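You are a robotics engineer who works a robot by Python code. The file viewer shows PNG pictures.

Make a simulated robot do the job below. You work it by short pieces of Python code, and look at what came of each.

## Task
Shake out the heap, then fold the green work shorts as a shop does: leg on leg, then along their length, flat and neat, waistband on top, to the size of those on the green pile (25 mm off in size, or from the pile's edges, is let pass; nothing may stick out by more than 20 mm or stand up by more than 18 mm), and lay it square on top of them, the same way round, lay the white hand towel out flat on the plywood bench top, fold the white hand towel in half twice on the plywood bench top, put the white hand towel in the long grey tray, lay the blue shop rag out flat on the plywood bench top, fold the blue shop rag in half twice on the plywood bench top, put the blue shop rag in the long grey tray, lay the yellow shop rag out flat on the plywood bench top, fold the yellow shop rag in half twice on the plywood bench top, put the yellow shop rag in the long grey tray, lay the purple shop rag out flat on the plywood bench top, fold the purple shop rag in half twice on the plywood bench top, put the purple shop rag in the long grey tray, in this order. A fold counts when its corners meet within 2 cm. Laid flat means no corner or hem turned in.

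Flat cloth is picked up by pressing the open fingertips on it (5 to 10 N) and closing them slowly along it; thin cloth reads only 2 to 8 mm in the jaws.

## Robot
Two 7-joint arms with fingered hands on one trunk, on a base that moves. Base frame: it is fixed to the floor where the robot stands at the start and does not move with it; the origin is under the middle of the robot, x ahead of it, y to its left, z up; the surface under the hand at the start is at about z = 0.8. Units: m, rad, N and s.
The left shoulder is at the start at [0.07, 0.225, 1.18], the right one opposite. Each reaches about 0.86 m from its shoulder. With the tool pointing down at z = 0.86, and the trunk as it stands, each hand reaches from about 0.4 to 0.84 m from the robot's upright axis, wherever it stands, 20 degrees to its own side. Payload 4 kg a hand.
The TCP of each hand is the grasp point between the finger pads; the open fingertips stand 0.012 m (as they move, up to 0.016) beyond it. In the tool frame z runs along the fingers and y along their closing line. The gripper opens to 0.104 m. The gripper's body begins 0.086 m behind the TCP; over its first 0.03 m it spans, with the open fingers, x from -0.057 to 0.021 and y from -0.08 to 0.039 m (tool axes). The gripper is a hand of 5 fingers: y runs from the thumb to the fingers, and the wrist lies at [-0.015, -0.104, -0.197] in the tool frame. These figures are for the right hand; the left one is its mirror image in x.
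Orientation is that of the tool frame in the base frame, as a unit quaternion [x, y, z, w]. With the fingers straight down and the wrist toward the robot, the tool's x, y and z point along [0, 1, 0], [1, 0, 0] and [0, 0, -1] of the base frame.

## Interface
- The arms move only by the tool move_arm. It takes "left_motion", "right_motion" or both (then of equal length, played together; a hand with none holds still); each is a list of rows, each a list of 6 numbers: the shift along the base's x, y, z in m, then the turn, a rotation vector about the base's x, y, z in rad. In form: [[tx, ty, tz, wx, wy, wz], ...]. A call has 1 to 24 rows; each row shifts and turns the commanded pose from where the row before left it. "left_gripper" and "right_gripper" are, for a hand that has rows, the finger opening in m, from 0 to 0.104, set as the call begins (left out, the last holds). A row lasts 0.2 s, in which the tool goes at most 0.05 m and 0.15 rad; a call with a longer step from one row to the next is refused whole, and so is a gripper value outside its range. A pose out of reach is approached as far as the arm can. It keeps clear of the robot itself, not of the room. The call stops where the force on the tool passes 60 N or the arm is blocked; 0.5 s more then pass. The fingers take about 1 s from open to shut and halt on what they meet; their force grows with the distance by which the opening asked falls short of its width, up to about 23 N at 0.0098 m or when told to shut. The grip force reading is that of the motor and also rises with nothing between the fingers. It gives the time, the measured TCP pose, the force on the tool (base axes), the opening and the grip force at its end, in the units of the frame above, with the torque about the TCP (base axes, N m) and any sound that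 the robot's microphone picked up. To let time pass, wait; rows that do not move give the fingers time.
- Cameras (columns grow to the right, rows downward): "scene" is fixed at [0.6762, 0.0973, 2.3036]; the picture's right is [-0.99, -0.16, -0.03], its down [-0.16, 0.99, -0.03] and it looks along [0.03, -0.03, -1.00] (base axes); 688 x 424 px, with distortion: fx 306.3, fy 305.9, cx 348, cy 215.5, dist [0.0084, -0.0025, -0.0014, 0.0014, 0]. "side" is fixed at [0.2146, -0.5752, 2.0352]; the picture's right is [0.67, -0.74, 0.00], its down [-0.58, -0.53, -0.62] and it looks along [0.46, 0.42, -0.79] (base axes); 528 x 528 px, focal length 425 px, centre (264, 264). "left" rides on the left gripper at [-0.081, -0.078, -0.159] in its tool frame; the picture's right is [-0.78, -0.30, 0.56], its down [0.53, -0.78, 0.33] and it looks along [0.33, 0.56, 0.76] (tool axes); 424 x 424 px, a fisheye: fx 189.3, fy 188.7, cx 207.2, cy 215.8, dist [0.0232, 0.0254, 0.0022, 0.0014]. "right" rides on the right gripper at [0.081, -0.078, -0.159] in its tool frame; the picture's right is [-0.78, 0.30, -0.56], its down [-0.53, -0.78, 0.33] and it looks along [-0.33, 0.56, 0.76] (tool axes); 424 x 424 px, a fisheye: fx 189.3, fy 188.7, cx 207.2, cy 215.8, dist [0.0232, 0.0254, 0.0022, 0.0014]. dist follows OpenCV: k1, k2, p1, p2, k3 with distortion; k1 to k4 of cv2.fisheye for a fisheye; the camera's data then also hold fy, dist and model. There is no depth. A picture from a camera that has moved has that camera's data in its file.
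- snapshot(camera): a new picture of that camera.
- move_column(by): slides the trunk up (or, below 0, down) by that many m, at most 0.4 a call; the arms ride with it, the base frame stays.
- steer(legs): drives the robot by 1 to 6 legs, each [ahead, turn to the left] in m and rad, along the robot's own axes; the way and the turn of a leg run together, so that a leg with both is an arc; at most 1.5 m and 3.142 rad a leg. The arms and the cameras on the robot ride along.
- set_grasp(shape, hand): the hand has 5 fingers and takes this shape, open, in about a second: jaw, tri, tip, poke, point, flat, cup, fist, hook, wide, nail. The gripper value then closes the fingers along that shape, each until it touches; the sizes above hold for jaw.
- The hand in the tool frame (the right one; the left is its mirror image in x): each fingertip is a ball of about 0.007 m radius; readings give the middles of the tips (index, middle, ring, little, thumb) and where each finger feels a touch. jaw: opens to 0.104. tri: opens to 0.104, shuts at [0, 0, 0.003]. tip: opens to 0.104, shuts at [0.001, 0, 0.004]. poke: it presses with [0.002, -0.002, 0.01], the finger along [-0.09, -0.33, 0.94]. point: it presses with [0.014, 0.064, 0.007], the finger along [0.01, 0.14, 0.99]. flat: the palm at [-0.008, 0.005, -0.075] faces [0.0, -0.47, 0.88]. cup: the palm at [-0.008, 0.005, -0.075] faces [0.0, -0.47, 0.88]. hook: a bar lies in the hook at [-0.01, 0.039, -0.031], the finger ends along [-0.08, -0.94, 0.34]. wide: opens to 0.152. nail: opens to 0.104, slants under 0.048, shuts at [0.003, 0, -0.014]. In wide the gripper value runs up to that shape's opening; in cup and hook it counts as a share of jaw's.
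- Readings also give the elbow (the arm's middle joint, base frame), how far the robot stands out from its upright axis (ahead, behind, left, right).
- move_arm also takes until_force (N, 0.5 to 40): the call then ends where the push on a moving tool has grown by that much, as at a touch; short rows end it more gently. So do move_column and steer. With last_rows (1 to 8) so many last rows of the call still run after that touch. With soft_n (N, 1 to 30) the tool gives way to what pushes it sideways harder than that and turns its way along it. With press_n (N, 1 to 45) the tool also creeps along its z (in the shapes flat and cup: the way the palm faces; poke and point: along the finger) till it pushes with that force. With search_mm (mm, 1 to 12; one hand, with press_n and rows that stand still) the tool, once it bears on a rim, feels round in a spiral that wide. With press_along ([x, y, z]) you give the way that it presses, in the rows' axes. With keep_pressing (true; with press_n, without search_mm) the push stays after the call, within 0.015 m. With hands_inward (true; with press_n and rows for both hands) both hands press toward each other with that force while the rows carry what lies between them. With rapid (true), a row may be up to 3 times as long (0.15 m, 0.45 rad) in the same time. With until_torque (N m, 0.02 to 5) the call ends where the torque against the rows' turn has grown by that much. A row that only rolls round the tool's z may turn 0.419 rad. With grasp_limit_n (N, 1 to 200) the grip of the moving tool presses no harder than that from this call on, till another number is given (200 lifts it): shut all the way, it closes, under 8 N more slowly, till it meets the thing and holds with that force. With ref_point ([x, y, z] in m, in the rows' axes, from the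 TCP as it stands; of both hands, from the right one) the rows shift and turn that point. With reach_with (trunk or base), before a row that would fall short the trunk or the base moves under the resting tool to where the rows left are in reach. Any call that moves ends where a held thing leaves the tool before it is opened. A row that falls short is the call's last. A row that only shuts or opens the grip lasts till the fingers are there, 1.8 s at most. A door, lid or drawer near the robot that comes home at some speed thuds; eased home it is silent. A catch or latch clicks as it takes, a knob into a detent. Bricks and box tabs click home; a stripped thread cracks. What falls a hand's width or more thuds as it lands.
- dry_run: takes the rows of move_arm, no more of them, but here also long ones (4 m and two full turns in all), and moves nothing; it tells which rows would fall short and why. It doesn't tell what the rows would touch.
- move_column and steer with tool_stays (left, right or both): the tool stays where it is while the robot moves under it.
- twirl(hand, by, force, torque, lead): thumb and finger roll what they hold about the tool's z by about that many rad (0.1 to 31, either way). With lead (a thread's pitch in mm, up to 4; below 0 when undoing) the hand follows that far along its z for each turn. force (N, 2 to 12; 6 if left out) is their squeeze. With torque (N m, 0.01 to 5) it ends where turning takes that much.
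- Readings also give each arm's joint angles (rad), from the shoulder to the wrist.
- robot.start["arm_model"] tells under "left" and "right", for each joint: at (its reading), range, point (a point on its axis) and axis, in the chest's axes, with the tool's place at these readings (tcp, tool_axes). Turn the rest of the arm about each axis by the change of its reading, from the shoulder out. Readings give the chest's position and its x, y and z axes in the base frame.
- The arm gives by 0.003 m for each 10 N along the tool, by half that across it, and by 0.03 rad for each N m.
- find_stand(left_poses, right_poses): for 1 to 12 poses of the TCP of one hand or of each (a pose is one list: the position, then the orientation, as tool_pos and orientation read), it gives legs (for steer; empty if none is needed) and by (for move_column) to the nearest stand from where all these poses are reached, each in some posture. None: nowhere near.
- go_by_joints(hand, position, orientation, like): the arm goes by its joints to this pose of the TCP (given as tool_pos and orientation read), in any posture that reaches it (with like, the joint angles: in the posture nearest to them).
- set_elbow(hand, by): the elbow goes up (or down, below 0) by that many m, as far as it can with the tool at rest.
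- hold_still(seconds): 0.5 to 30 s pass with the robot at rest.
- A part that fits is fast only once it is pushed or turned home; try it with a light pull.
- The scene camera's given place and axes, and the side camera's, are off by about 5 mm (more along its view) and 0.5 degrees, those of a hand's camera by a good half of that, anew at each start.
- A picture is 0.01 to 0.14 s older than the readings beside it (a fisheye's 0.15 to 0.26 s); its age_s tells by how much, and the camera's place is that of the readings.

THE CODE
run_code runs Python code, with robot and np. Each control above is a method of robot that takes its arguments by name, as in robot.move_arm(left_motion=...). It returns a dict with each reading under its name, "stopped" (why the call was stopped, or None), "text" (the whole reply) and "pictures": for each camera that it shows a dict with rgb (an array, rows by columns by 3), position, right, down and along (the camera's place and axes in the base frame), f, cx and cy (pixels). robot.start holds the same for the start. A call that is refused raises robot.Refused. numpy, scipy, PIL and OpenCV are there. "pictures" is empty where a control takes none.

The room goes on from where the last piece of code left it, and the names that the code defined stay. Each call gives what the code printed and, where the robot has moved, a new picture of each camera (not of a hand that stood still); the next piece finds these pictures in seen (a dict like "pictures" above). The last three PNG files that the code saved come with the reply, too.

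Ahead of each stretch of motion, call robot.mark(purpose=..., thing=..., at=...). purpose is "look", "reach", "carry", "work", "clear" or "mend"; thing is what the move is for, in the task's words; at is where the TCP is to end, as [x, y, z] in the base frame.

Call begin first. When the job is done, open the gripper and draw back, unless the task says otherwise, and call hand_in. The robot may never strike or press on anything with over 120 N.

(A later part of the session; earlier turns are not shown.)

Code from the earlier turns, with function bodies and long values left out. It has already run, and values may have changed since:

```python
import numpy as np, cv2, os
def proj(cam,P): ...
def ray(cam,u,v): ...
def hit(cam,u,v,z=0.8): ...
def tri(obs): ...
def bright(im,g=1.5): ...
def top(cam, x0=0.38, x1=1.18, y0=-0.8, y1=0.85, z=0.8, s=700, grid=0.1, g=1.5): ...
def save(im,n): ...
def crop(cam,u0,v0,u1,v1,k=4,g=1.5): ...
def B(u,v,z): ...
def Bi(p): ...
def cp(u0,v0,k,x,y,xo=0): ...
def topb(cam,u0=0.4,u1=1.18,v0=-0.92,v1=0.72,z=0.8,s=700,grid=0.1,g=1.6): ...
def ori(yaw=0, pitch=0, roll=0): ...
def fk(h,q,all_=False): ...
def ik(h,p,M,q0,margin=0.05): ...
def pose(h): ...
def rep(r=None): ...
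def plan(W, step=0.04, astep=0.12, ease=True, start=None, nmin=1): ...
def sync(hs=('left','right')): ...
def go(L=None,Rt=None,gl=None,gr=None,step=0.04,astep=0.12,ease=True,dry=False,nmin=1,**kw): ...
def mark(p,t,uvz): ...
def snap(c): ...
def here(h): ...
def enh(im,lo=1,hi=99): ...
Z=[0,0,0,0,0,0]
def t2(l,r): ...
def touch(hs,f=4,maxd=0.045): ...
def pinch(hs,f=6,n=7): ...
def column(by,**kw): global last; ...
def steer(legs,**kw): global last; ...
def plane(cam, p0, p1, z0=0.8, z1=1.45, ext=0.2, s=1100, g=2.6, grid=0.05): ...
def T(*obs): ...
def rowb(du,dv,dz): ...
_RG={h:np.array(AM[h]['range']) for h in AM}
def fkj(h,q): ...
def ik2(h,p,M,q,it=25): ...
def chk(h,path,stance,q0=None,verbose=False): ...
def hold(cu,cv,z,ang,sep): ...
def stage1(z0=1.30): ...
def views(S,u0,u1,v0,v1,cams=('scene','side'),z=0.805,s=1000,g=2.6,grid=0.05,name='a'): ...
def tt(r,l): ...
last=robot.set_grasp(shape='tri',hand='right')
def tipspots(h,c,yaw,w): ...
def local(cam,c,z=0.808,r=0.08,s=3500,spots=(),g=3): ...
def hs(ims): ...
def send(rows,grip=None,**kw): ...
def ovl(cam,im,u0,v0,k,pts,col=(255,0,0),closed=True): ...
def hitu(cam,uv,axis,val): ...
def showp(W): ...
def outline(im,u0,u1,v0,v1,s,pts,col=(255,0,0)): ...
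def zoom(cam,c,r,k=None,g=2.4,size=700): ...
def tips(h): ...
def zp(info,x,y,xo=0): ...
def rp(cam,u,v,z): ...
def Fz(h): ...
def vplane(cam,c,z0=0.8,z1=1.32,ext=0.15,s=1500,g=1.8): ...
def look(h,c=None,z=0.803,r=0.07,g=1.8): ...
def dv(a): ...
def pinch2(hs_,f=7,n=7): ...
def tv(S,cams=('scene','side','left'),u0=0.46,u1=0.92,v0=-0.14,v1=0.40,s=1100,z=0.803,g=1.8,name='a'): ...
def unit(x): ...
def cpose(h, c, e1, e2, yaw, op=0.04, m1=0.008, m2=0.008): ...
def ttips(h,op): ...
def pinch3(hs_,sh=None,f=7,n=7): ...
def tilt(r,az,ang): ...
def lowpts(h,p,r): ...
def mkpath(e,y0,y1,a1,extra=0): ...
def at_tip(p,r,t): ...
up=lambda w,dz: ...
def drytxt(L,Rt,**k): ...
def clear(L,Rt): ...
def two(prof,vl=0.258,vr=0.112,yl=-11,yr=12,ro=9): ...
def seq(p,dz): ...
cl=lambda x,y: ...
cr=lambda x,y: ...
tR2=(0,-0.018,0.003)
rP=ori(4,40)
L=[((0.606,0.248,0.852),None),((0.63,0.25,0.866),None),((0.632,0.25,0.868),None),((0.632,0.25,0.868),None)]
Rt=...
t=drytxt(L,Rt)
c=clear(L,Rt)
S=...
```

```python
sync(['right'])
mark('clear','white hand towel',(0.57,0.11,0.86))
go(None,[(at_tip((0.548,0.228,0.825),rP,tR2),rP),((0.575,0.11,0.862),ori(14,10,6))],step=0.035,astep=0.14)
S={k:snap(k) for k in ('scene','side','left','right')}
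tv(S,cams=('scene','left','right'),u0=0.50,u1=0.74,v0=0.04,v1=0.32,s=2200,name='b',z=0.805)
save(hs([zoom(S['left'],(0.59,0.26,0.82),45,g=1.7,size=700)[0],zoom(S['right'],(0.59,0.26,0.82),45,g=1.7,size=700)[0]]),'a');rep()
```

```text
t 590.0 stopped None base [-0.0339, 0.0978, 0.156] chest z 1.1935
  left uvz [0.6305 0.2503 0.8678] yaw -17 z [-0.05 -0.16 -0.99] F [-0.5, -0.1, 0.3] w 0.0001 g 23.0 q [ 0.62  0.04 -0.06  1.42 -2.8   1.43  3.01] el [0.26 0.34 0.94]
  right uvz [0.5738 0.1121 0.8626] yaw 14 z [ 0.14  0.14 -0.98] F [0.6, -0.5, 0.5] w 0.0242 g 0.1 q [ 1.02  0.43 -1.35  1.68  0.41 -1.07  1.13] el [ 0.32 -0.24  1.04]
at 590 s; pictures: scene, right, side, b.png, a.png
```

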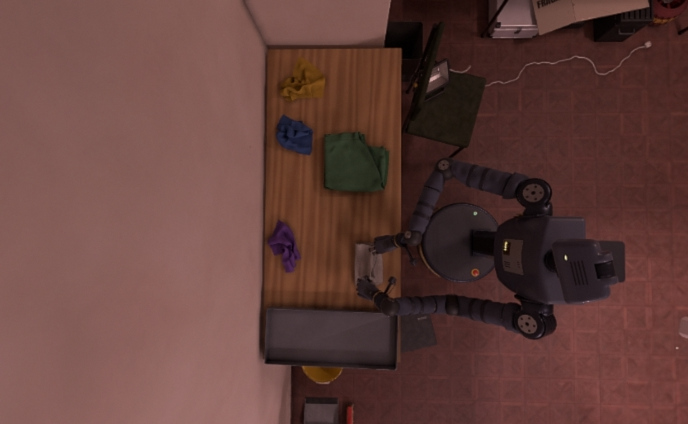

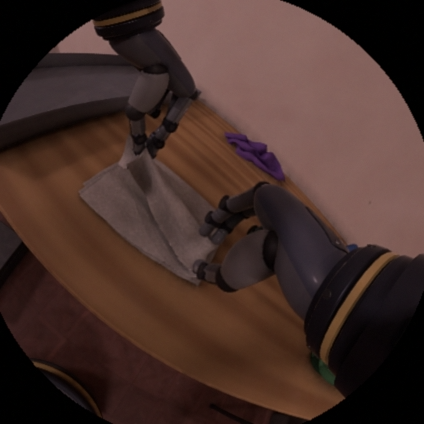

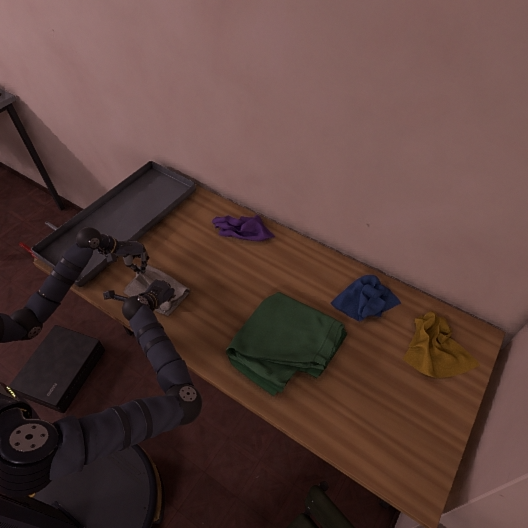

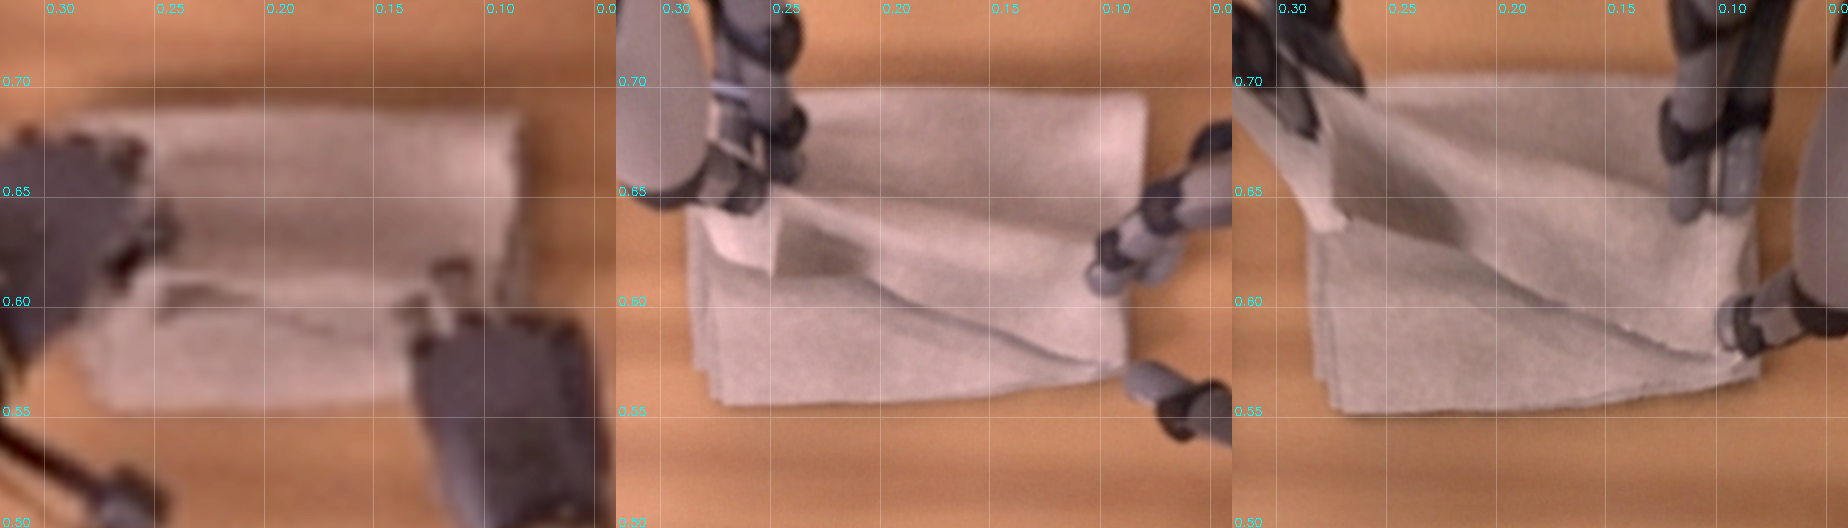

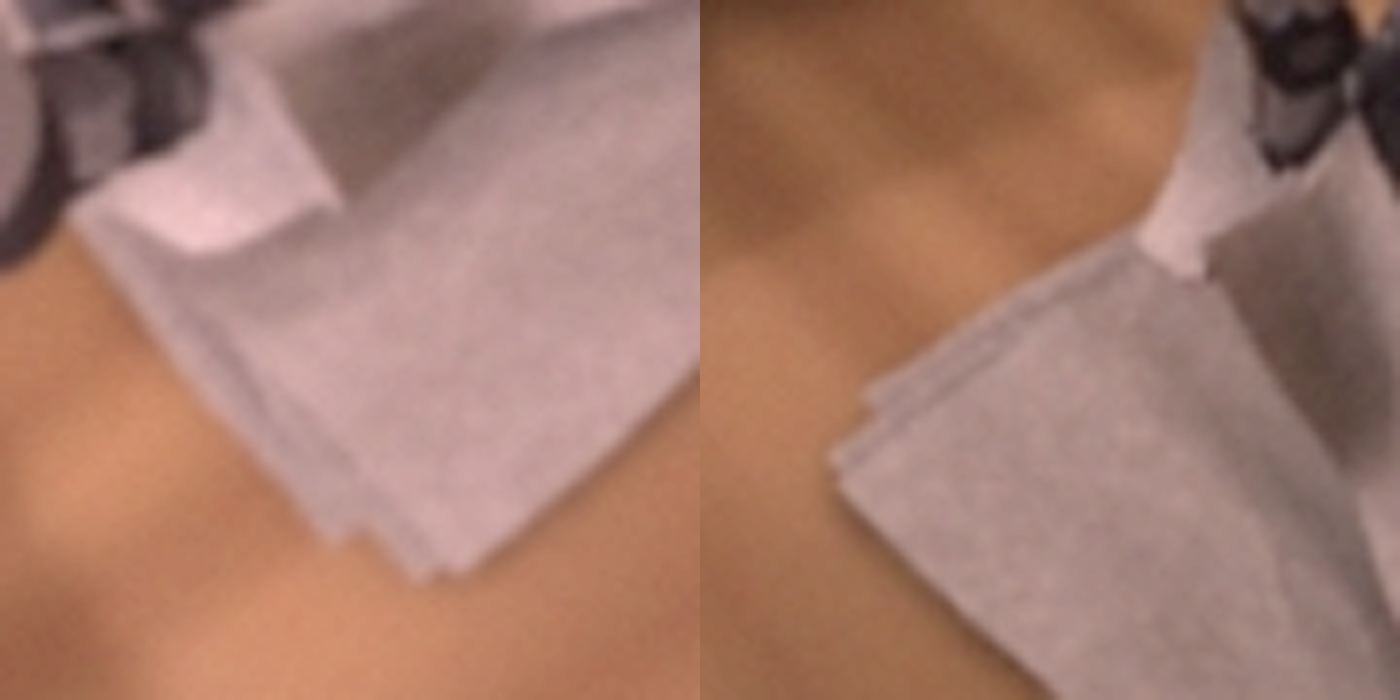

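```python
sync()
rR=ori(12,1,9);rL=ori(-13,0.7,-9)
L=[((0.607,0.249,0.845),None),((0.598,0.2485,0.828),rL),((0.600,0.2485,0.8195),rL)]
Rt=[((0.605,0.108,0.85),rR),((0.611,0.108,0.832),rR),((0.611,0.108,0.8195),rR)]
t=drytxt(L,Rt);c=clear(L,Rt);print(c,t)
if 'every row' in t and c[0]>0.008:
    mark('mend','white hand towel',L[-1][0])
    go(L,Rt,gr=0.058,step=0.02)
    send({'left':[Z]*3,'right':[Z]*3},press_n=3)
    print({h:(tips(h)[[0,1,4]].round(4).tolist(),last[h+'_contact_force']) for h in('left','right')})
    send({'left':[Z,Z,rowb(0.006,0,0),rowb(0.006,0,0),rowb(0.004,0,0),Z],'right':[rowb(0.006,0,0),rowb(0.006,0,0),rowb(0.003,0,0),Z,Z,Z]},{'left':0.078,'right':0.088},press_n=3)
    print({h:(tips(h)[[0,1,4]].round(4).tolist(),last[h+'_contact_force']) for h in('left','right')})
    sync()
    mark('clear','white hand towel',(0.615,0.2485,0.855))
    send({h:[rowb(0,0,0.008),rowb(0,0,0.016),rowb(0,0,0.014)] for h in('left','right')})
    S={k:snap(k) for k in ('scene','side','left','right')}
    tv(S,cams=('scene','left','right'),u0=0.50,u1=0.74,v0=0.04,v1=0.32,s=2200,name='b',z=0.807)
    save(hs([zoom(S['left'],(0.57,0.27,0.81),45,g=1.7,size=700)[0],zoom(S['side'],(0.62,0.17,0.81),45,g=1.7,size=700)[0]]),'a');rep()
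```

```text
(np.float64(0.024), 5, 6, (np.int64(0), np.int64(0))) every row is in reach
{'left': ([[0.5984, 0.2405, 0.8197], [0.6069, 0.2576, 0.8161], [0.5906, 0.2522, 0.8166]], [0.6, 0.1, 0.5]), 'right': ([[0.6439, 0.1251, 0.8168], [0.648, 0.1074, 0.8142], [0.5743, 0.1003, 0.8156]], [-0.4, -0.3, 0.1])}
{'left': ([[0.6359, 0.2295, 0.8152], [0.6407, 0.2479, 0.813], [0.5592, 0.2595, 0.8133]], [0.3, 0.2, -0.3]), 'right': ([[0.664, 0.1271, 0.8158], [0.6678, 0.1109, 0.8135], [0.5655, 0.0979, 0.8134]], [0.2, 0.3, 0.7])}
!! off left [ 0.0023  0.0031 -0.0216] 0.002
t: 593.9
left_tool_pos: [0.558, 0.3402, 0.8348]
left_orientation: [0.737, 0.671, -0.054, 0.06]
left_contact_force: [-0.3, 0.2, 0.5]
left_ft_torque: [-0.02, 0.0, -0.01]
left_width: 0.0784
left_finger_force: 0.1
left_shape: tri
left_fingertips: [[-0.0091, 0.0461, 0.0036], [0.0079, 0.0464, 0.0037], [0.0246, -0.0075, -0.0556], [0.0362, -0.008, -0.0616], [-0.0001, -0.0469, 0.0032]]
left_joint angles: [
!! off right [ 0.0011  0.0017 -0.0138] 0.002
t: 593.9
left_tool_pos: [0.558, 0.3402, 0.8348]
left_orientation: [0.737, 0.671, -0.054, 0.06]
left_contact_force: [-0.3, 0.2, 0.5]
left_ft_torque: [-0.02, 0.0, -0.01]
left_width: 0.0784
left_finger_force: 0.1
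left_shape: tri
left_fingertips: [[-0.0091, 0.0461, 0.0036], [0.0079, 0.0464, 0.0037], [0.0246, -0.0075, -0.0556], [0.0362, -0.008, -0.0616], [-0.0001, -0.0469, 0.0032]]
left_joint angles: [
t 593.9 stopped None base [-0.0339, 0.0978, 0.156] chest z 1.1934
  left uvz [0.6026 0.253  0.8348] yaw -14 z [-0.02 -0.16 -0.99] F [-0.3, 0.2, 0.5] w 0.0784 g 0.1 q [ 0.48  0.   -0.03  1.54 -2.86  1.39  3.01] el [0.22 0.33 0.91]
  right uvz [0.6172 0.1095 0.8421] yaw 12 z [-0.01  0.16 -0.99] F [-1.0, 0.3, 0.7] w 0.0878 g 0.1 q [ 1.08  0.33 -1.32  1.37  0.68 -1.    0.96] el [ 0.33 -0.21  1.05]
at 594 s; pictures: scene, right, left, side, b.png, a.png
```

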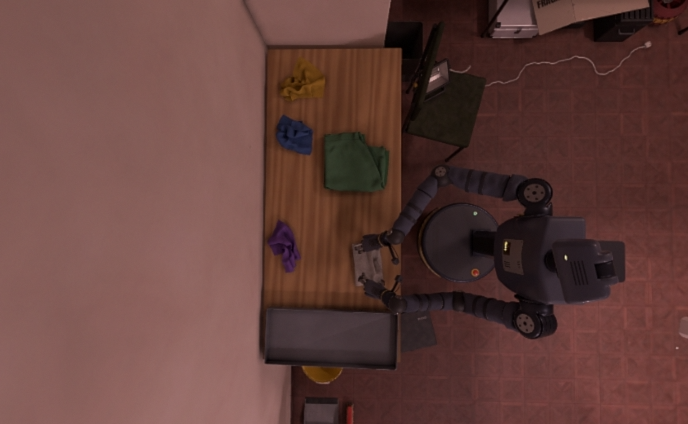

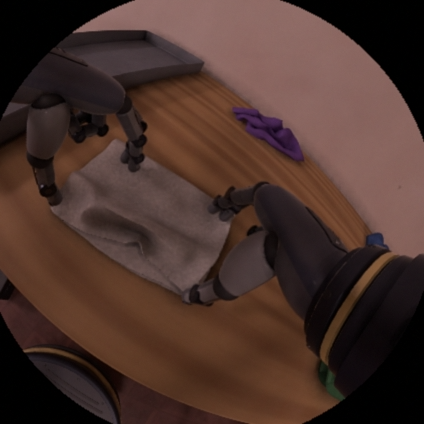

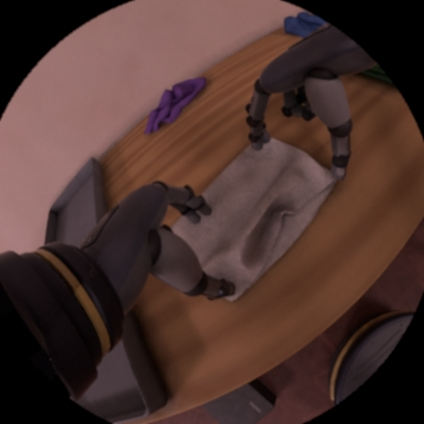

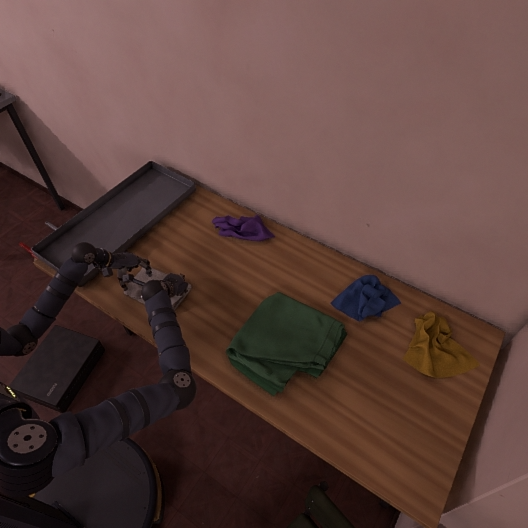

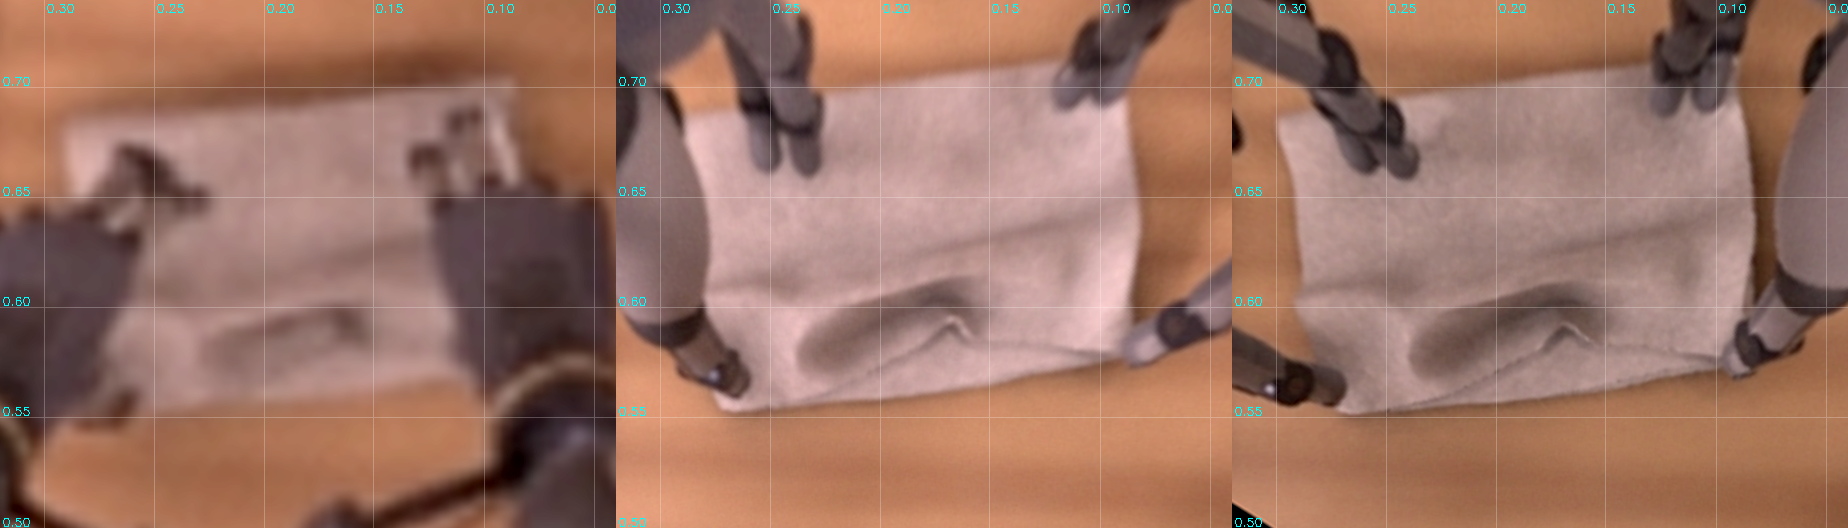

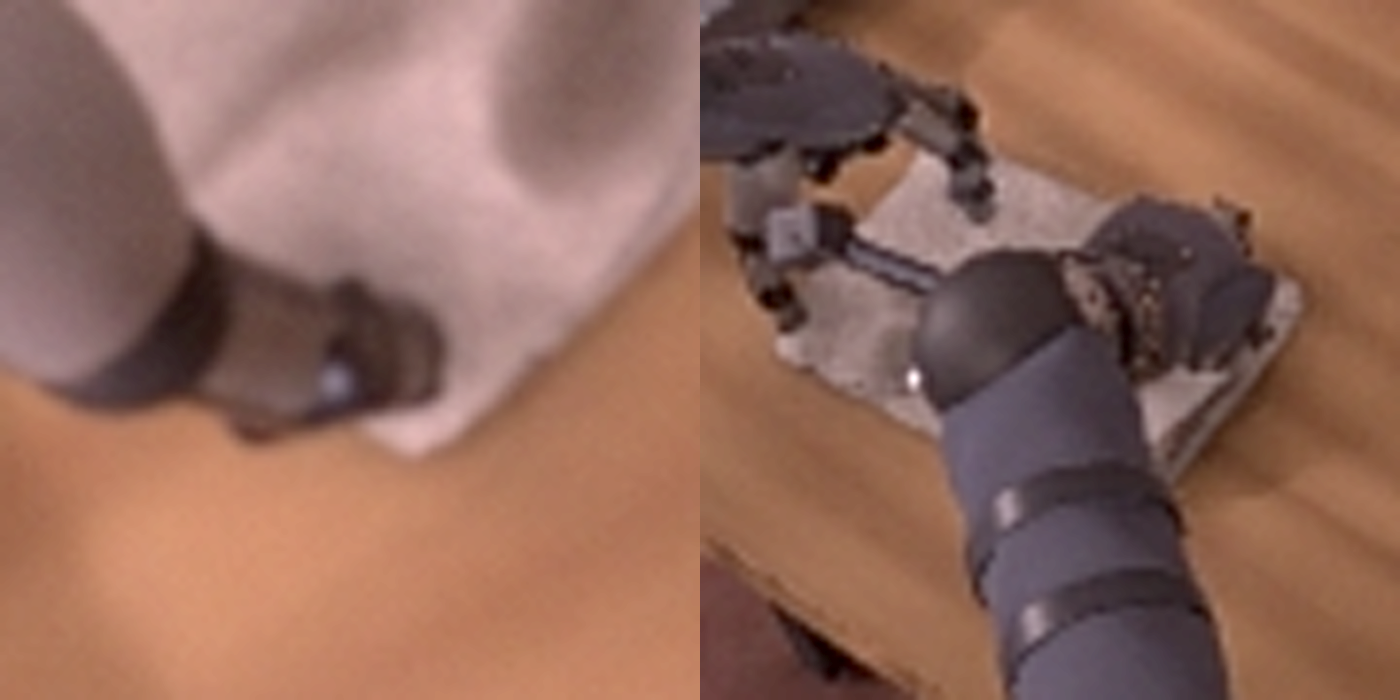

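```python
sync()
def pit(r,p): return tilt(r,0,p)
gL=ori(-11,0,-9);gR=ori(11,0,9)
st=(-0.019,0.102,0.3,1.193)
for p in (70,85):
    L=[((0.58,0.27,0.875),pit(gL,10)),((0.44,0.28,0.87),pit(gL,p*0.6)),((0.40,0.255,0.80),pit(gL,p)),((0.452,0.255,0.795),None),((0.452,0.255,0.81),None),((0.50,0.255,0.93),pit(gL,35))]
    Rt=[((0.60,0.11,0.875),pit(gR,10)),((0.44,0.11,0.87),pit(gR,p*0.6)),((0.40,0.11,0.80),pit(gR,p)),((0.452,0.11,0.795),None),((0.452,0.11,0.81),None),((0.50,0.11,0.93),pit(gR,35))]
    print(p,drytxt(L,None));print(p,drytxt(None,Rt))
    fix=lambda W:[(w[0],w[1] if w[1] is not None else W[2][1]) for w in W]
    print(chk('left',fix(L),st,verbose=True));print(chk('left',fix(L),st,q0=[1.0,0.6,-1.1,1.4,0.9,-0.96,0.6],verbose=True));print(chk('right',fix(Rt),st,verbose=True))
print(_RG)
```

```text
70 every row is in reach
70 every row is in reach
    left [0.58 0.27 0.88] e0.009/0.009 x0.43 m0.04 [ 0.36  0.01  0.04  1.79 -2.82  1.37  2.96] el [0.19 0.33 0.89] wr [0.46 0.35 1.04]
    left [0.44 0.28 0.87] e0.000/0.003 x0.31 m0.25 [-0.4  -0.08  0.11  2.26 -2.49  0.63  2.46] el [-0.06  0.3   0.88] wr [0.24 0.34 0.95]
    left [0.4  0.26 0.8 ] e0.000/0.000 x0.44 m0.59 [-0.32  0.58 -0.65  1.77 -2.26 -0.81  2.41] el [-0.03  0.5   0.92] wr [0.19 0.32 0.78]
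    left [0.45 0.26 0.8 ] e0.000/0.000 x0.46 m0.60 [-0.14  0.58 -0.74  1.66 -2.15 -0.81  2.4 ] el [0.03 0.5  0.91] wr [0.24 0.32 0.77]
    left [0.45 0.26 0.81] e0.000/0.000 x0.45 m0.66 [-0.13  0.61 -0.75  1.72 -2.09 -0.8   2.34] el [0.03 0.51 0.92] wr [0.24 0.32 0.79]
    left [0.5  0.26 0.93] e0.000/0.000 x0.31 m0.25 [ 0.31  0.85 -0.73  2.27 -0.09 -0.9   1.01] el [0.13 0.57 0.98] wr [0.31 0.32 1.03]
e0.009/0.009 x0.43 m0.04 | e0.000/0.003 x0.31 m0.25 | e0.000/0.000 x0.44 m0.59 | e0.000/0.000 x0.46 m0.60 | e0.000/0.000 x0.45 m0.66 | e0.000/0.000 x0.31 m0.25
    left [0.58 0.27 0.88] e0.000/0.000 x0.43 m0.72 [ 0.86  0.81 -1.08  1.8   0.63 -0.92  0.84] el [0.24 0.56 1.04] wr [0.45 0.33 1.05]
    left [0.44 0.28 0.87] e0.000/0.000 x0.31 m0.25 [ 0.07  1.02 -0.87  2.26 -0.76 -0.78  1.54] el [0.07 0.6  1.01] wr [0.24 0.34 0.95]
    left [0.4  0.26 0.8 ] e0.000/0.000 x0.44 m0.75 [-0.11  0.74 -0.99  1.77 -1.97 -1.02  2.25] el [0.03 0.54 0.94] wr [0.19 0.32 0.78]
    left [0.45 0.26 0.8 ] e0.000/0.000 x0.46 m0.71 [ 0.03  0.69 -1.    1.66 -1.93 -0.97  2.29] el [0.07 0.53 0.93] wr [0.24 0.32 0.77]
    left [0.45 0.26 0.81] e0.000/0.000 x0.45 m0.75 [ 0.03  0.72 -1.    1.72 -1.89 -0.96  2.25] el [0.07 0.53 0.93] wr [0.24 0.32 0.79]
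    left [0.5  0.26 0.93] e0.000/0.000 x0.31 m0.25 [ 0.44  0.93 -0.89  2.27 -0.13 -0.92  1.16] el [0.15 0.58 1.01] wr [0.31 0.32 1.03]
e0.000/0.000 x0.43 m0.72 | e0.000/0.000 x0.31 m0.25 | e0.000/0.000 x0.44 m0.75 | e0.000/0.000 x0.46 m0.71 | e0.000/0.000 x0.45 m0.75 | e0.000/0.000 x0.31 m0.25
    right [0.6  0.11 0.88] e0.000/0.000 x0.48 m0.79 [ 1.07  0.39 -1.34  1.59  0.46 -1.07  1.14] el [ 0.33 -0.23  1.05] wr [0.47 0.05 1.05]
    right [0.44 0.11 0.87] e0.000/0.000 x0.35 m0.40 [ 0.67  0.51 -1.58  2.11 -0.68 -1.36  1.5 ] el [ 0.24 -0.27  0.96] wr [0.24 0.05 0.95]
    right [0.4  0.11 0.8 ] e0.000/0.000 x0.47 m0.56 [ 0.43  0.41 -1.72  1.63 -1.52 -1.45  1.88] el [ 0.18 -0.24  0.91] wr [0.19 0.05 0.78]
    right [0.45 0.11 0.8 ] e0.000/0.000 x0.49 m0.66 [ 0.47  0.39 -1.64  1.53 -1.49 -1.35  1.95] el [ 0.19 -0.23  0.91] wr [0.24 0.05 0.77]
    right [0.45 0.11 0.81] e0.000/0.000 x0.48 m0.68 [ 0.47  0.41 -1.62  1.59 -1.48 -1.33  1.91] el [ 0.19 -0.23  0.92] wr [0.24 0.05 0.79]
    right [0.5  0.11 0.93] e0.000/0.000 x0.35 m0.40 [ 0.7   0.46 -1.24  2.12 -0.29 -1.3   1.2 ] el [ 0.25 -0.25  0.97] wr [0.31 0.05 1.03]
e0.000/0.000 x0.48 m0.79 | e0.000/0.000 x0.35 m0.40 | e0.000/0.000 x0.47 m0.56 | e0.000/0.000 x0.49 m0.66 | e0.000/0.000 x0.48 m0.68 | e0.000/0.000 x0.35 m0.40
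85 every row is in reach
85 every row is in reach
    left [0.58 0.27 0.88] e0.009/0.009 x0.43 m0.04 [ 0.36  0.01  0.04  1.79 -2.82  1.37  2.96] el [0.19 0.33 0.89] wr [0.46 0.35 1.04]
    left [0.44 0.28 0.87] e0.000/0.003 x0.33 m0.33 [-0.46  0.05  0.03  2.19 -2.23  0.33  2.25] el [-0.08  0.34  0.89] wr [0.23 0.34 0.92]
    left [0.4  0.26 0.8 ] e0.000/0.000 x0.49 m0.46 [-0.17  0.56 -0.81  1.51 -2.4  -1.18  2.5 ] el [0.01 0.49 0.91] wr [0.2  0.32 0.72]
    left [0.45 0.26 0.8 ] e0.000/0.000 x0.52 m0.50 [ 0.02  0.55 -0.94  1.4  -2.28 -1.2   2.5 ] el [0.07 0.49 0.9 ] wr [0.25 0.32 0.72]
    left [0.45 0.26 0.81] e0.000/0.000 x0.50 m0.55 [ 0.04  0.6  -0.97  1.47 -2.22 -1.19  2.45] el [0.07 0.5  0.91] wr [0.25 0.32 0.73]
    left [0.5  0.26 0.93] e0.000/0.000 x0.31 m0.25 [ 0.39  0.9  -0.83  2.27 -0.12 -0.91  1.11] el [0.14 0.58 1.  ] wr [0.31 0.32 1.03]
e0.009/0.009 x0.43 m0.04 | e0.000/0.003 x0.33 m0.33 | e0.000/0.000 x0.49 m0.46 | e0.000/0.000 x0.52 m0.50 | e0.000/0.000 x0.50 m0.55 | e0.000/0.000 x0.31 m0.25
    left [0.58 0.27 0.88] e0.000/0.000 x0.43 m0.72 [ 0.86  0.81 -1.08  1.8   0.63 -0.92  0.84] el [0.24 0.56 1.04] wr [0.45 0.33 1.05]
    left [0.44 0.28 0.87] e0.000/0.000 x0.33 m0.33 [-0.07  0.94 -0.78  2.19 -1.12 -0.72  1.71] el [0.05 0.59 0.99] wr [0.23 0.34 0.92]
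    left [0.4  0.26 0.8 ] e0.000/0.000 x0.49 m0.60 [-0.04  0.63 -1.03  1.51 -2.23 -1.28  2.4 ] el [0.05 0.51 0.92] wr [0.2  0.32 0.72]
    left [0.45 0.26 0.8 ] e0.000/0.000 x0.52 m0.56 [ 0.11  0.6  -1.09  1.4  -2.16 -1.27  2.44] el [0.09 0.5  0.91] wr [0.25 0.32 0.72]
    left [0.45 0.26 0.81] e0.000/0.000 x0.50 m0.60 [ 0.12  0.63 -1.11  1.47 -2.12 -1.25  2.4 ] el [0.09 0.51 0.92] wr [0.25 0.32 0.73]
    left [0.5  0.26 0.93] e0.000/0.000 x0.31 m0.25 [ 0.48  0.95 -0.94  2.27 -0.14 -0.92  1.19] el [0.15 0.59 1.02] wr [0.31 0.32 1.03]
e0.000/0.000 x0.43 m0.72 | e0.000/0.000 x0.33 m0.33 | e0.000/0.000 x0.49 m0.60 | e0.000/0.000 x0.52 m0.56 | e0.000/0.000 x0.50 m0.60 | e0.000/0.000 x0.31 m0.25
    right [0.6  0.11 0.88] e0.000/0.000 x0.48 m0.79 [ 1.07  0.39 -1.34  1.59  0.46 -1.07  1.14] el [ 0.33 -0.23  1.05] wr [0.47 0.05 1.05]
    right [0.44 0.11 0.87] e0.000/0.000 x0.37 m0.47 [ 0.62  0.5  -1.61  2.04 -0.93 -1.34  1.56] el [ 0.22 -0.26  0.95] wr [0.23 0.05 0.92]
    right [0.4  0.11 0.8 ] e0.000/0.000 x0.52 m0.43 [ 0.4   0.33 -1.72  1.37 -1.77 -1.58  2.  ] el [ 0.17 -0.21  0.9 ] wr [0.2  0.05 0.72]
    right [0.45 0.11 0.8 ] e0.000/0.000 x0.54 m0.51 [ 0.44  0.29 -1.64  1.25 -1.76 -1.49  2.1 ] el [ 0.19 -0.2   0.9 ] wr [0.25 0.05 0.72]
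    right [0.45 0.11 0.81] e0.000/0.000 x0.53 m0.54 [ 0.44  0.32 -1.61  1.33 -1.77 -1.46  2.06] el [ 0.19 -0.21  0.9 ] wr [0.25 0.05 0.73]
    right [0.5  0.11 0.93] e0.000/0.000 x0.35 m0.40 [ 0.64  0.44 -1.18  2.12 -0.3  -1.28  1.14] el [ 0.24 -0.25  0.95] wr [0.31 0.05 1.03]
e0.000/0.000 x0.48 m0.79 | e0.000/0.000 x0.37 m0.47 | e0.000/0.000 x0.52 m0.43 | e0.000/0.000 x0.54 m0.51 | e0.000/0.000 x0.53 m0.54 | e0.000/0.000 x0.35 m0.40
{'left': array([[-1.15192,  2.96706],
       [-0.40143,  2.56563],
       [-2.56563,  2.56563],
       [ 0.03491,  2.51327],
       [-2.86234,  2.86234],
       [-2.00713,  2.00713],
       [-3.00197,  3.00197]]), 'right': array([[-1.15192,  2.96706],
       [-0.40143,  2.56563],
       [-2.56563,  2.56563],
       [ 0.03491,  2.51327],
       [-2.86234,  2.86234],
       [-2.00713,  2.00713],
       [-3.00197,  3.00197]])}
at 594 s; pictures: scene, side
```

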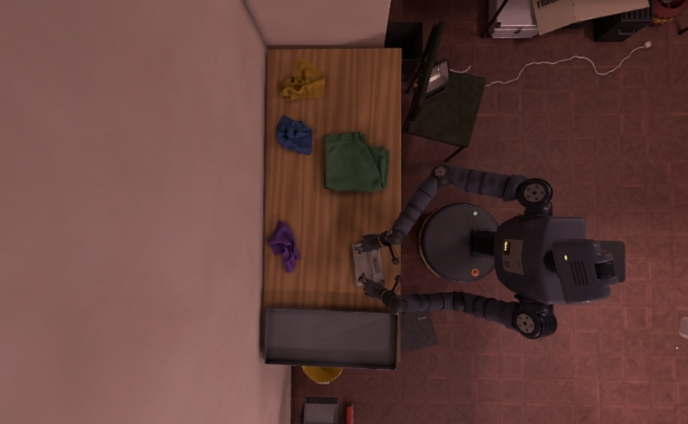

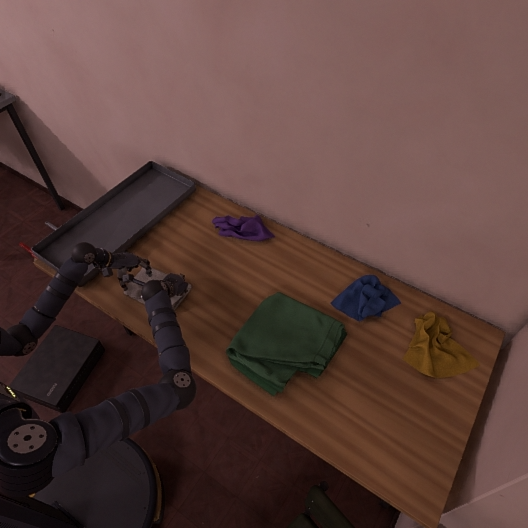

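```python
sync()
rG=pit(gL,80);rD=ori(90,0.5)
L=[((0.595,0.26,0.868),pit(gL,6)),((0.45,0.275,0.878),pit(gL,42)),((0.385,0.262,0.84),pit(gL,68)),((0.372,0.258,0.795),rG)]
Rt=[((0.62,0.11,0.866),ori(20,1,7)),((0.64,0.15,0.868),ori(58,1,3)),((0.648,0.175,0.85),rD),((0.648,0.175,0.8215),rD)]
t=drytxt(L,Rt);c=clear(L,Rt);print(c,t)
if 'every row' in t and c[0]>0.008:
    mark('reach','white hand towel',Rt[-1][0])
    go(L,Rt,gl=0.084,gr=0.07,astep=0.145)
    rep()
    send({'right':[Z]*5},press_n=4)
    print(tips('right')[[0,1,4]].round(4),last['right_contact_force'],last.get('right_mean force'))
    S={k:snap(k) for k in ('scene','side','left','right')}
    tv(S,cams=('scene','right'),u0=0.44,u1=0.74,v0=0.04,v1=0.32,s=2200,name='b',z=0.807)
```

```text
(np.float64(0.033), 0, 28, (np.int64(0), np.int64(0))) left hand would fall short: row 2 (row 2: joint 5, 7 at its end (1 is at the shoulder); short by 0.019 m and 0.087 rad; another posture of the arm reaches the last pose; with reach_with the robot looks for a place from which the rows are in reach)
right hand would fall short: row 12, 13, 14 (row 12: the arm is stretched; short b
at 594 s; pictures: scene, side
```

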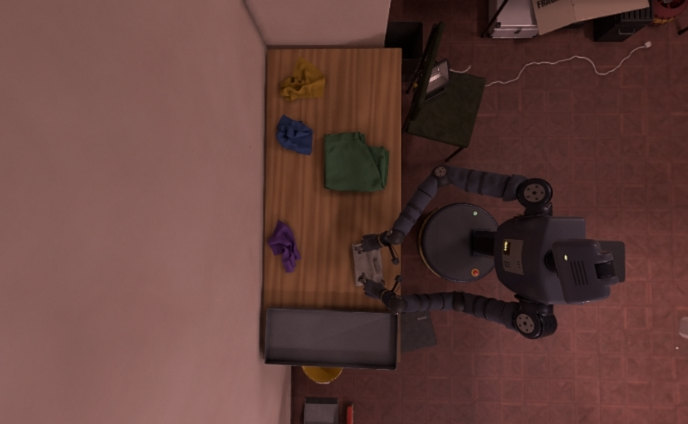

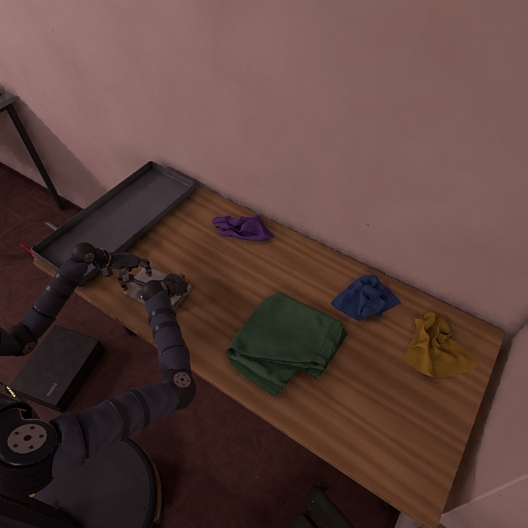

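```python
sync()
for yw in (62,50,38):
    rD=ori(yw,0.5)
    L=[((0.575,0.268,0.872),pit(gL,14)),((0.45,0.275,0.878),pit(gL,45)),((0.385,0.262,0.84),pit(gL,68)),((0.372,0.258,0.795),rG)]
    Rt=[((0.62,0.11,0.864),ori(17,1,7)),((0.638,0.15,0.866),ori(yw*0.72,1,3)),((0.648,0.178,0.85),rD),((0.648,0.178,0.8215),rD)]
    t=drytxt(L,Rt);c=clear(L,Rt);print(yw,c,t)
    if 'every row' in t: break
if 'every row' in t and c[0]>0.008:
    mark('reach','white hand towel',Rt[-1][0])
    go(L,Rt,gl=0.084,gr=0.052,astep=0.145)
    rep()
    send({'right':[Z]*5},press_n=4)
    print(tips('right')[[0,1,4]].round(4),last['right_contact_force'],last.get('right_mean force'))
    S={k:snap(k) for k in ('scene','side','left','right')}
    tv(S,cams=('scene','right'),u0=0.44,u1=0.74,v0=0.04,v1=0.32,s=2200,name='b',z=0.807)
```

```text
62 (np.float64(0.034), 0, 25, (np.int64(0), np.int64(0))) every row is in reach
t 596.7 stopped None base [-0.0339, 0.0978, 0.156] chest z 1.194
  left uvz [0.3703 0.2581 0.7948] yaw -49 z [ 0.97 -0.15 -0.2 ] F [-0.7, 0.9, -0.3] w 0.0844 g 0.0 q [-0.32  0.54 -0.7   1.61 -2.47 -1.08  2.52] el [-0.03  0.49  0.91]
  right uvz [0.6472 0.1779 0.8192] yaw 62 z [ 0.    0.01 -1.  ] F [-0.5, 0.2, -0.3] w 0.0508 g 0.1 q [ 1.17 -0.01 -1.27  0.66  1.44 -0.85 -0.58] el [ 0.36 -0.1   1.07]
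[[0.6567 0.2107 0.812 ]
 [0.6717 0.2022 0.8127]
 [0.6324 0.1479 0.8122]] [-0.8, 0.7, 3.5] [-0.1, 0.35, 1.31]
at 598 s; pictures: scene, right, left, side, b.png
```

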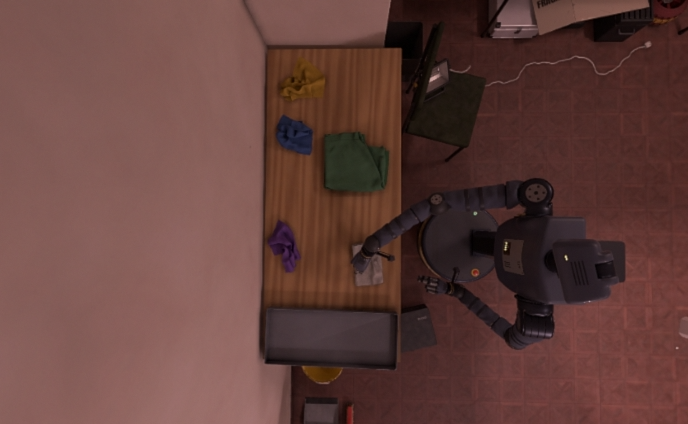

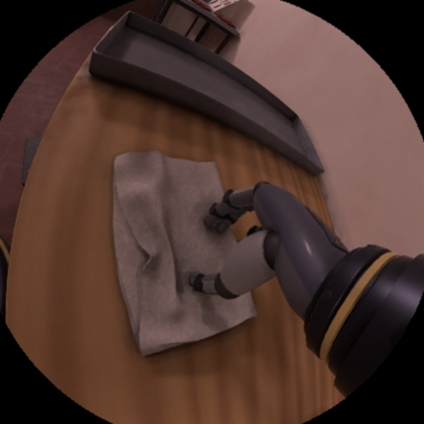

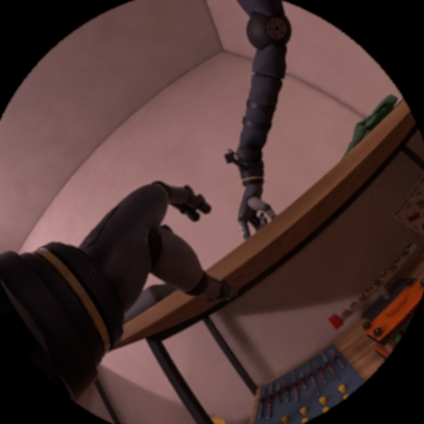

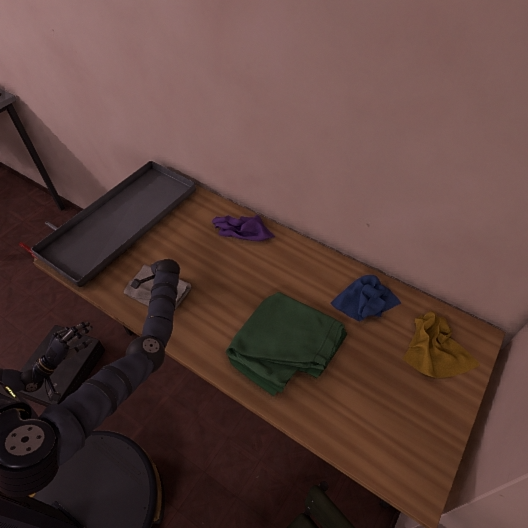

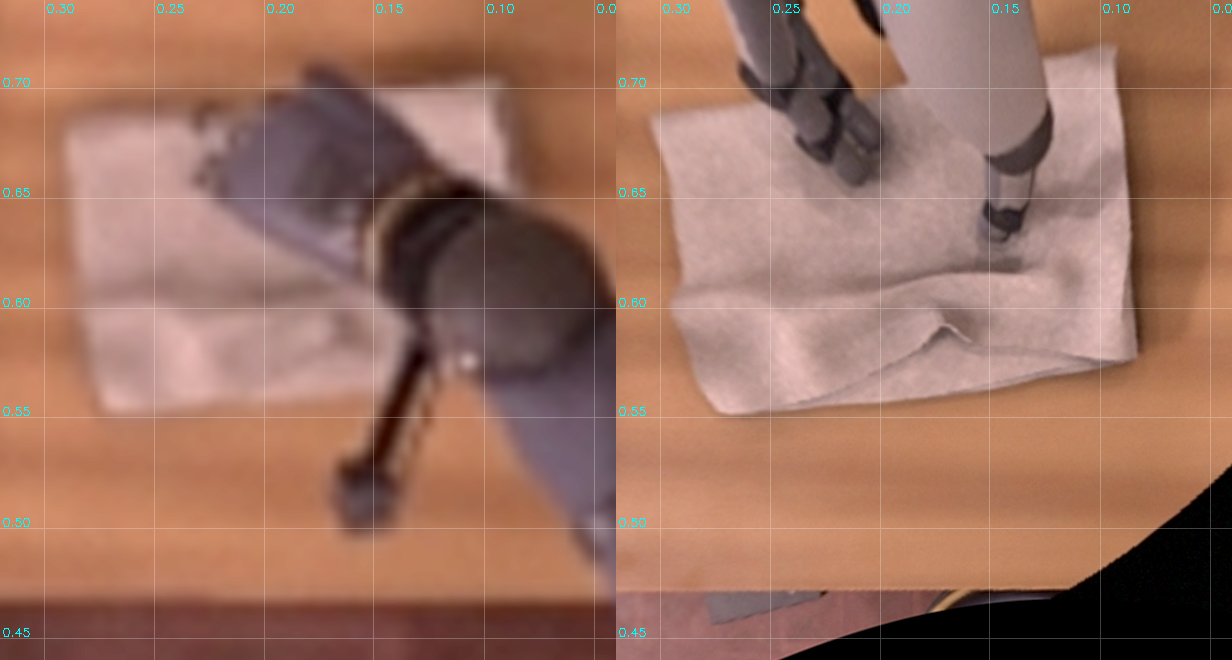

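```python
sync(['right'])
mark('work','white hand towel',(0.509,0.178,0.816))
w=np.array([0.5,1,1,1,1,1,1,0.5]);w/=w.sum()
send({'right':[np.r_[B(-0.138*x,0,0),0,0,np.radians(-6.3)*x] for x in w]},press_n=4)
rep()
S={k:snap(k) for k in ('scene','side','left','right')}
tv(S,cams=('scene','right'),u0=0.38,u1=0.64,v0=0.04,v1=0.32,s=2200,name='b',z=0.807)
save(hs([crop(S['left'],140,130,400,350,3,2.2),crop(S['right'],20,100,280,400,2.2,1.7)]),'a')
```

```text
t 600.3 stopped None base [-0.0339, 0.0978, 0.156] chest z 1.194
  left uvz [0.3702 0.2581 0.7948] yaw -49 z [ 0.97 -0.15 -0.2 ] F [-0.4, 0.0, -0.3] w 0.0844 g 0.0 q [-0.32  0.54 -0.7   1.61 -2.46 -1.08  2.52] el [-0.03  0.49  0.91]
  right uvz [0.5094 0.1771 0.8139] yaw 56 z [ 0.    0.01 -1.  ] F [1.3, 0.5, 4.5] w 0.0523 g 0.0 q [ 1.02  0.3  -1.4   1.52  0.9  -0.9   0.26] el [ 0.33 -0.2   1.03]
at 601 s; pictures: scene, right, side, b.png, a.png
```

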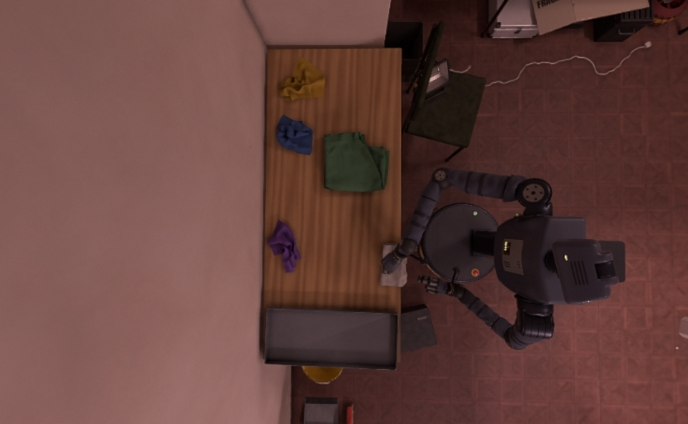

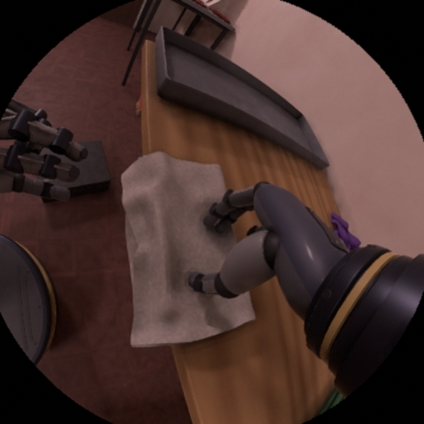

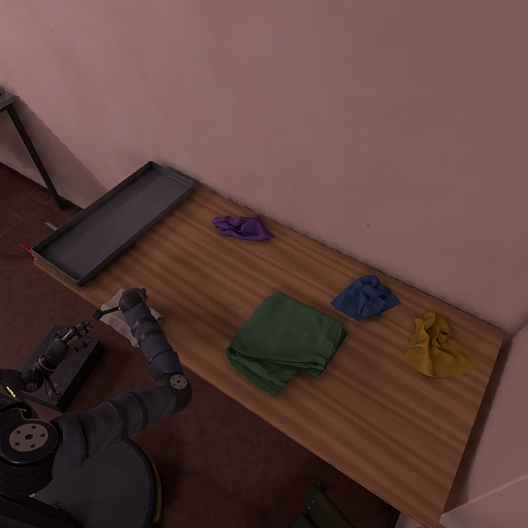

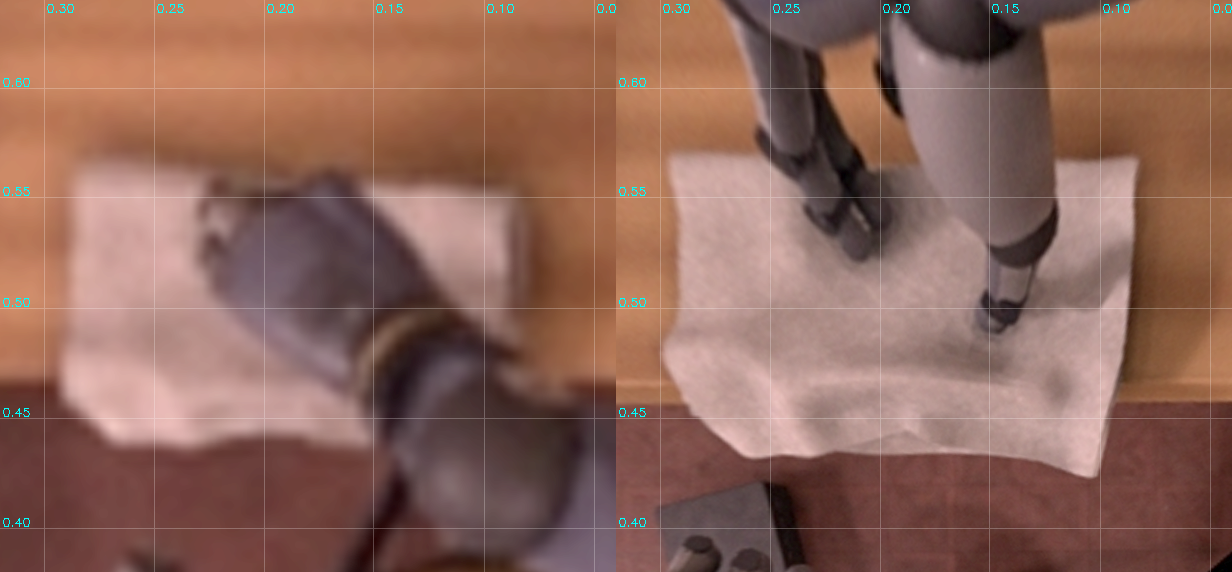

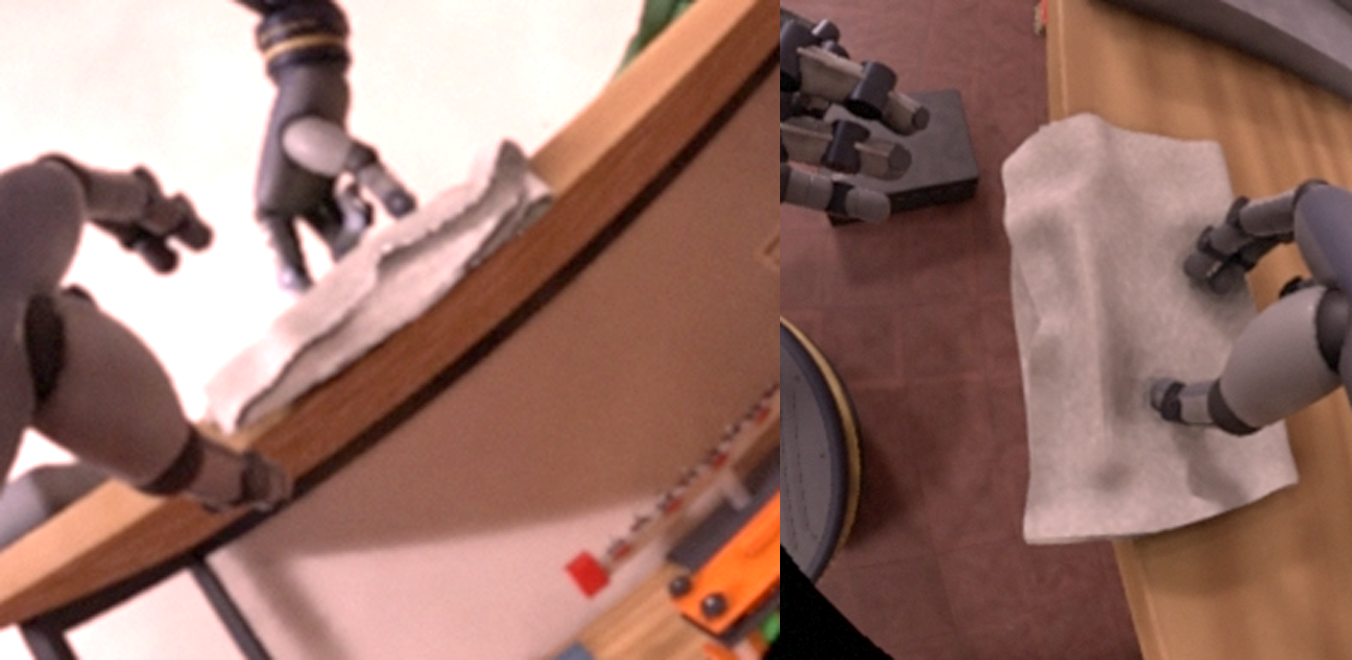

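```python
sync(['right'])
send({'right':[rowb(-0.008,0,0),rowb(-0.007,0,0)]},press_n=4)
S={k:snap(k) for k in ('scene','side','left','right')}
im1,i1=zoom(S['left'],(0.44,0.24,0.79),45,g=2.0,size=700);im2,i2=zoom(S['right'],(0.44,0.24,0.79),45,g=1.7,size=700)
def dots(im,info,cam,pts):
    im=im.copy()
    for p in pts:
        q=proj(cam,B(*p)[None])[0];x=(q[0]+.5-info[0])*info[2];y=(q[1]+.5-info[1])*info[2]
        cv2.circle(im,(int(x),int(y)),3,(255,0,0),-1);cv2.putText(im,'%d,%d'%(round(p[0]*1000),round(p[2]*1000)),(int(x)+3,int(y)),0,0.35,(0,0,255),1)
    return im
pts=[(u,0.255,z) for u in(0.42,0.44,0.467) for z in(0.76,0.78,0.80)]
save(hs([dots(im1,i1,S['left'],pts),dots(im2,i2,S['right'],pts)]),'a');print(i1,i2)
tv(S,cams=('scene','side','right'),u0=0.38,u1=0.60,v0=0.04,v1=0.32,s=2200,name='b',z=0.785)
```

```text
(194, 207, 7.777777777777778) (94, 156, 7.777777777777778)
at 602 s; pictures: scene, right, side, a.png, b.png
```

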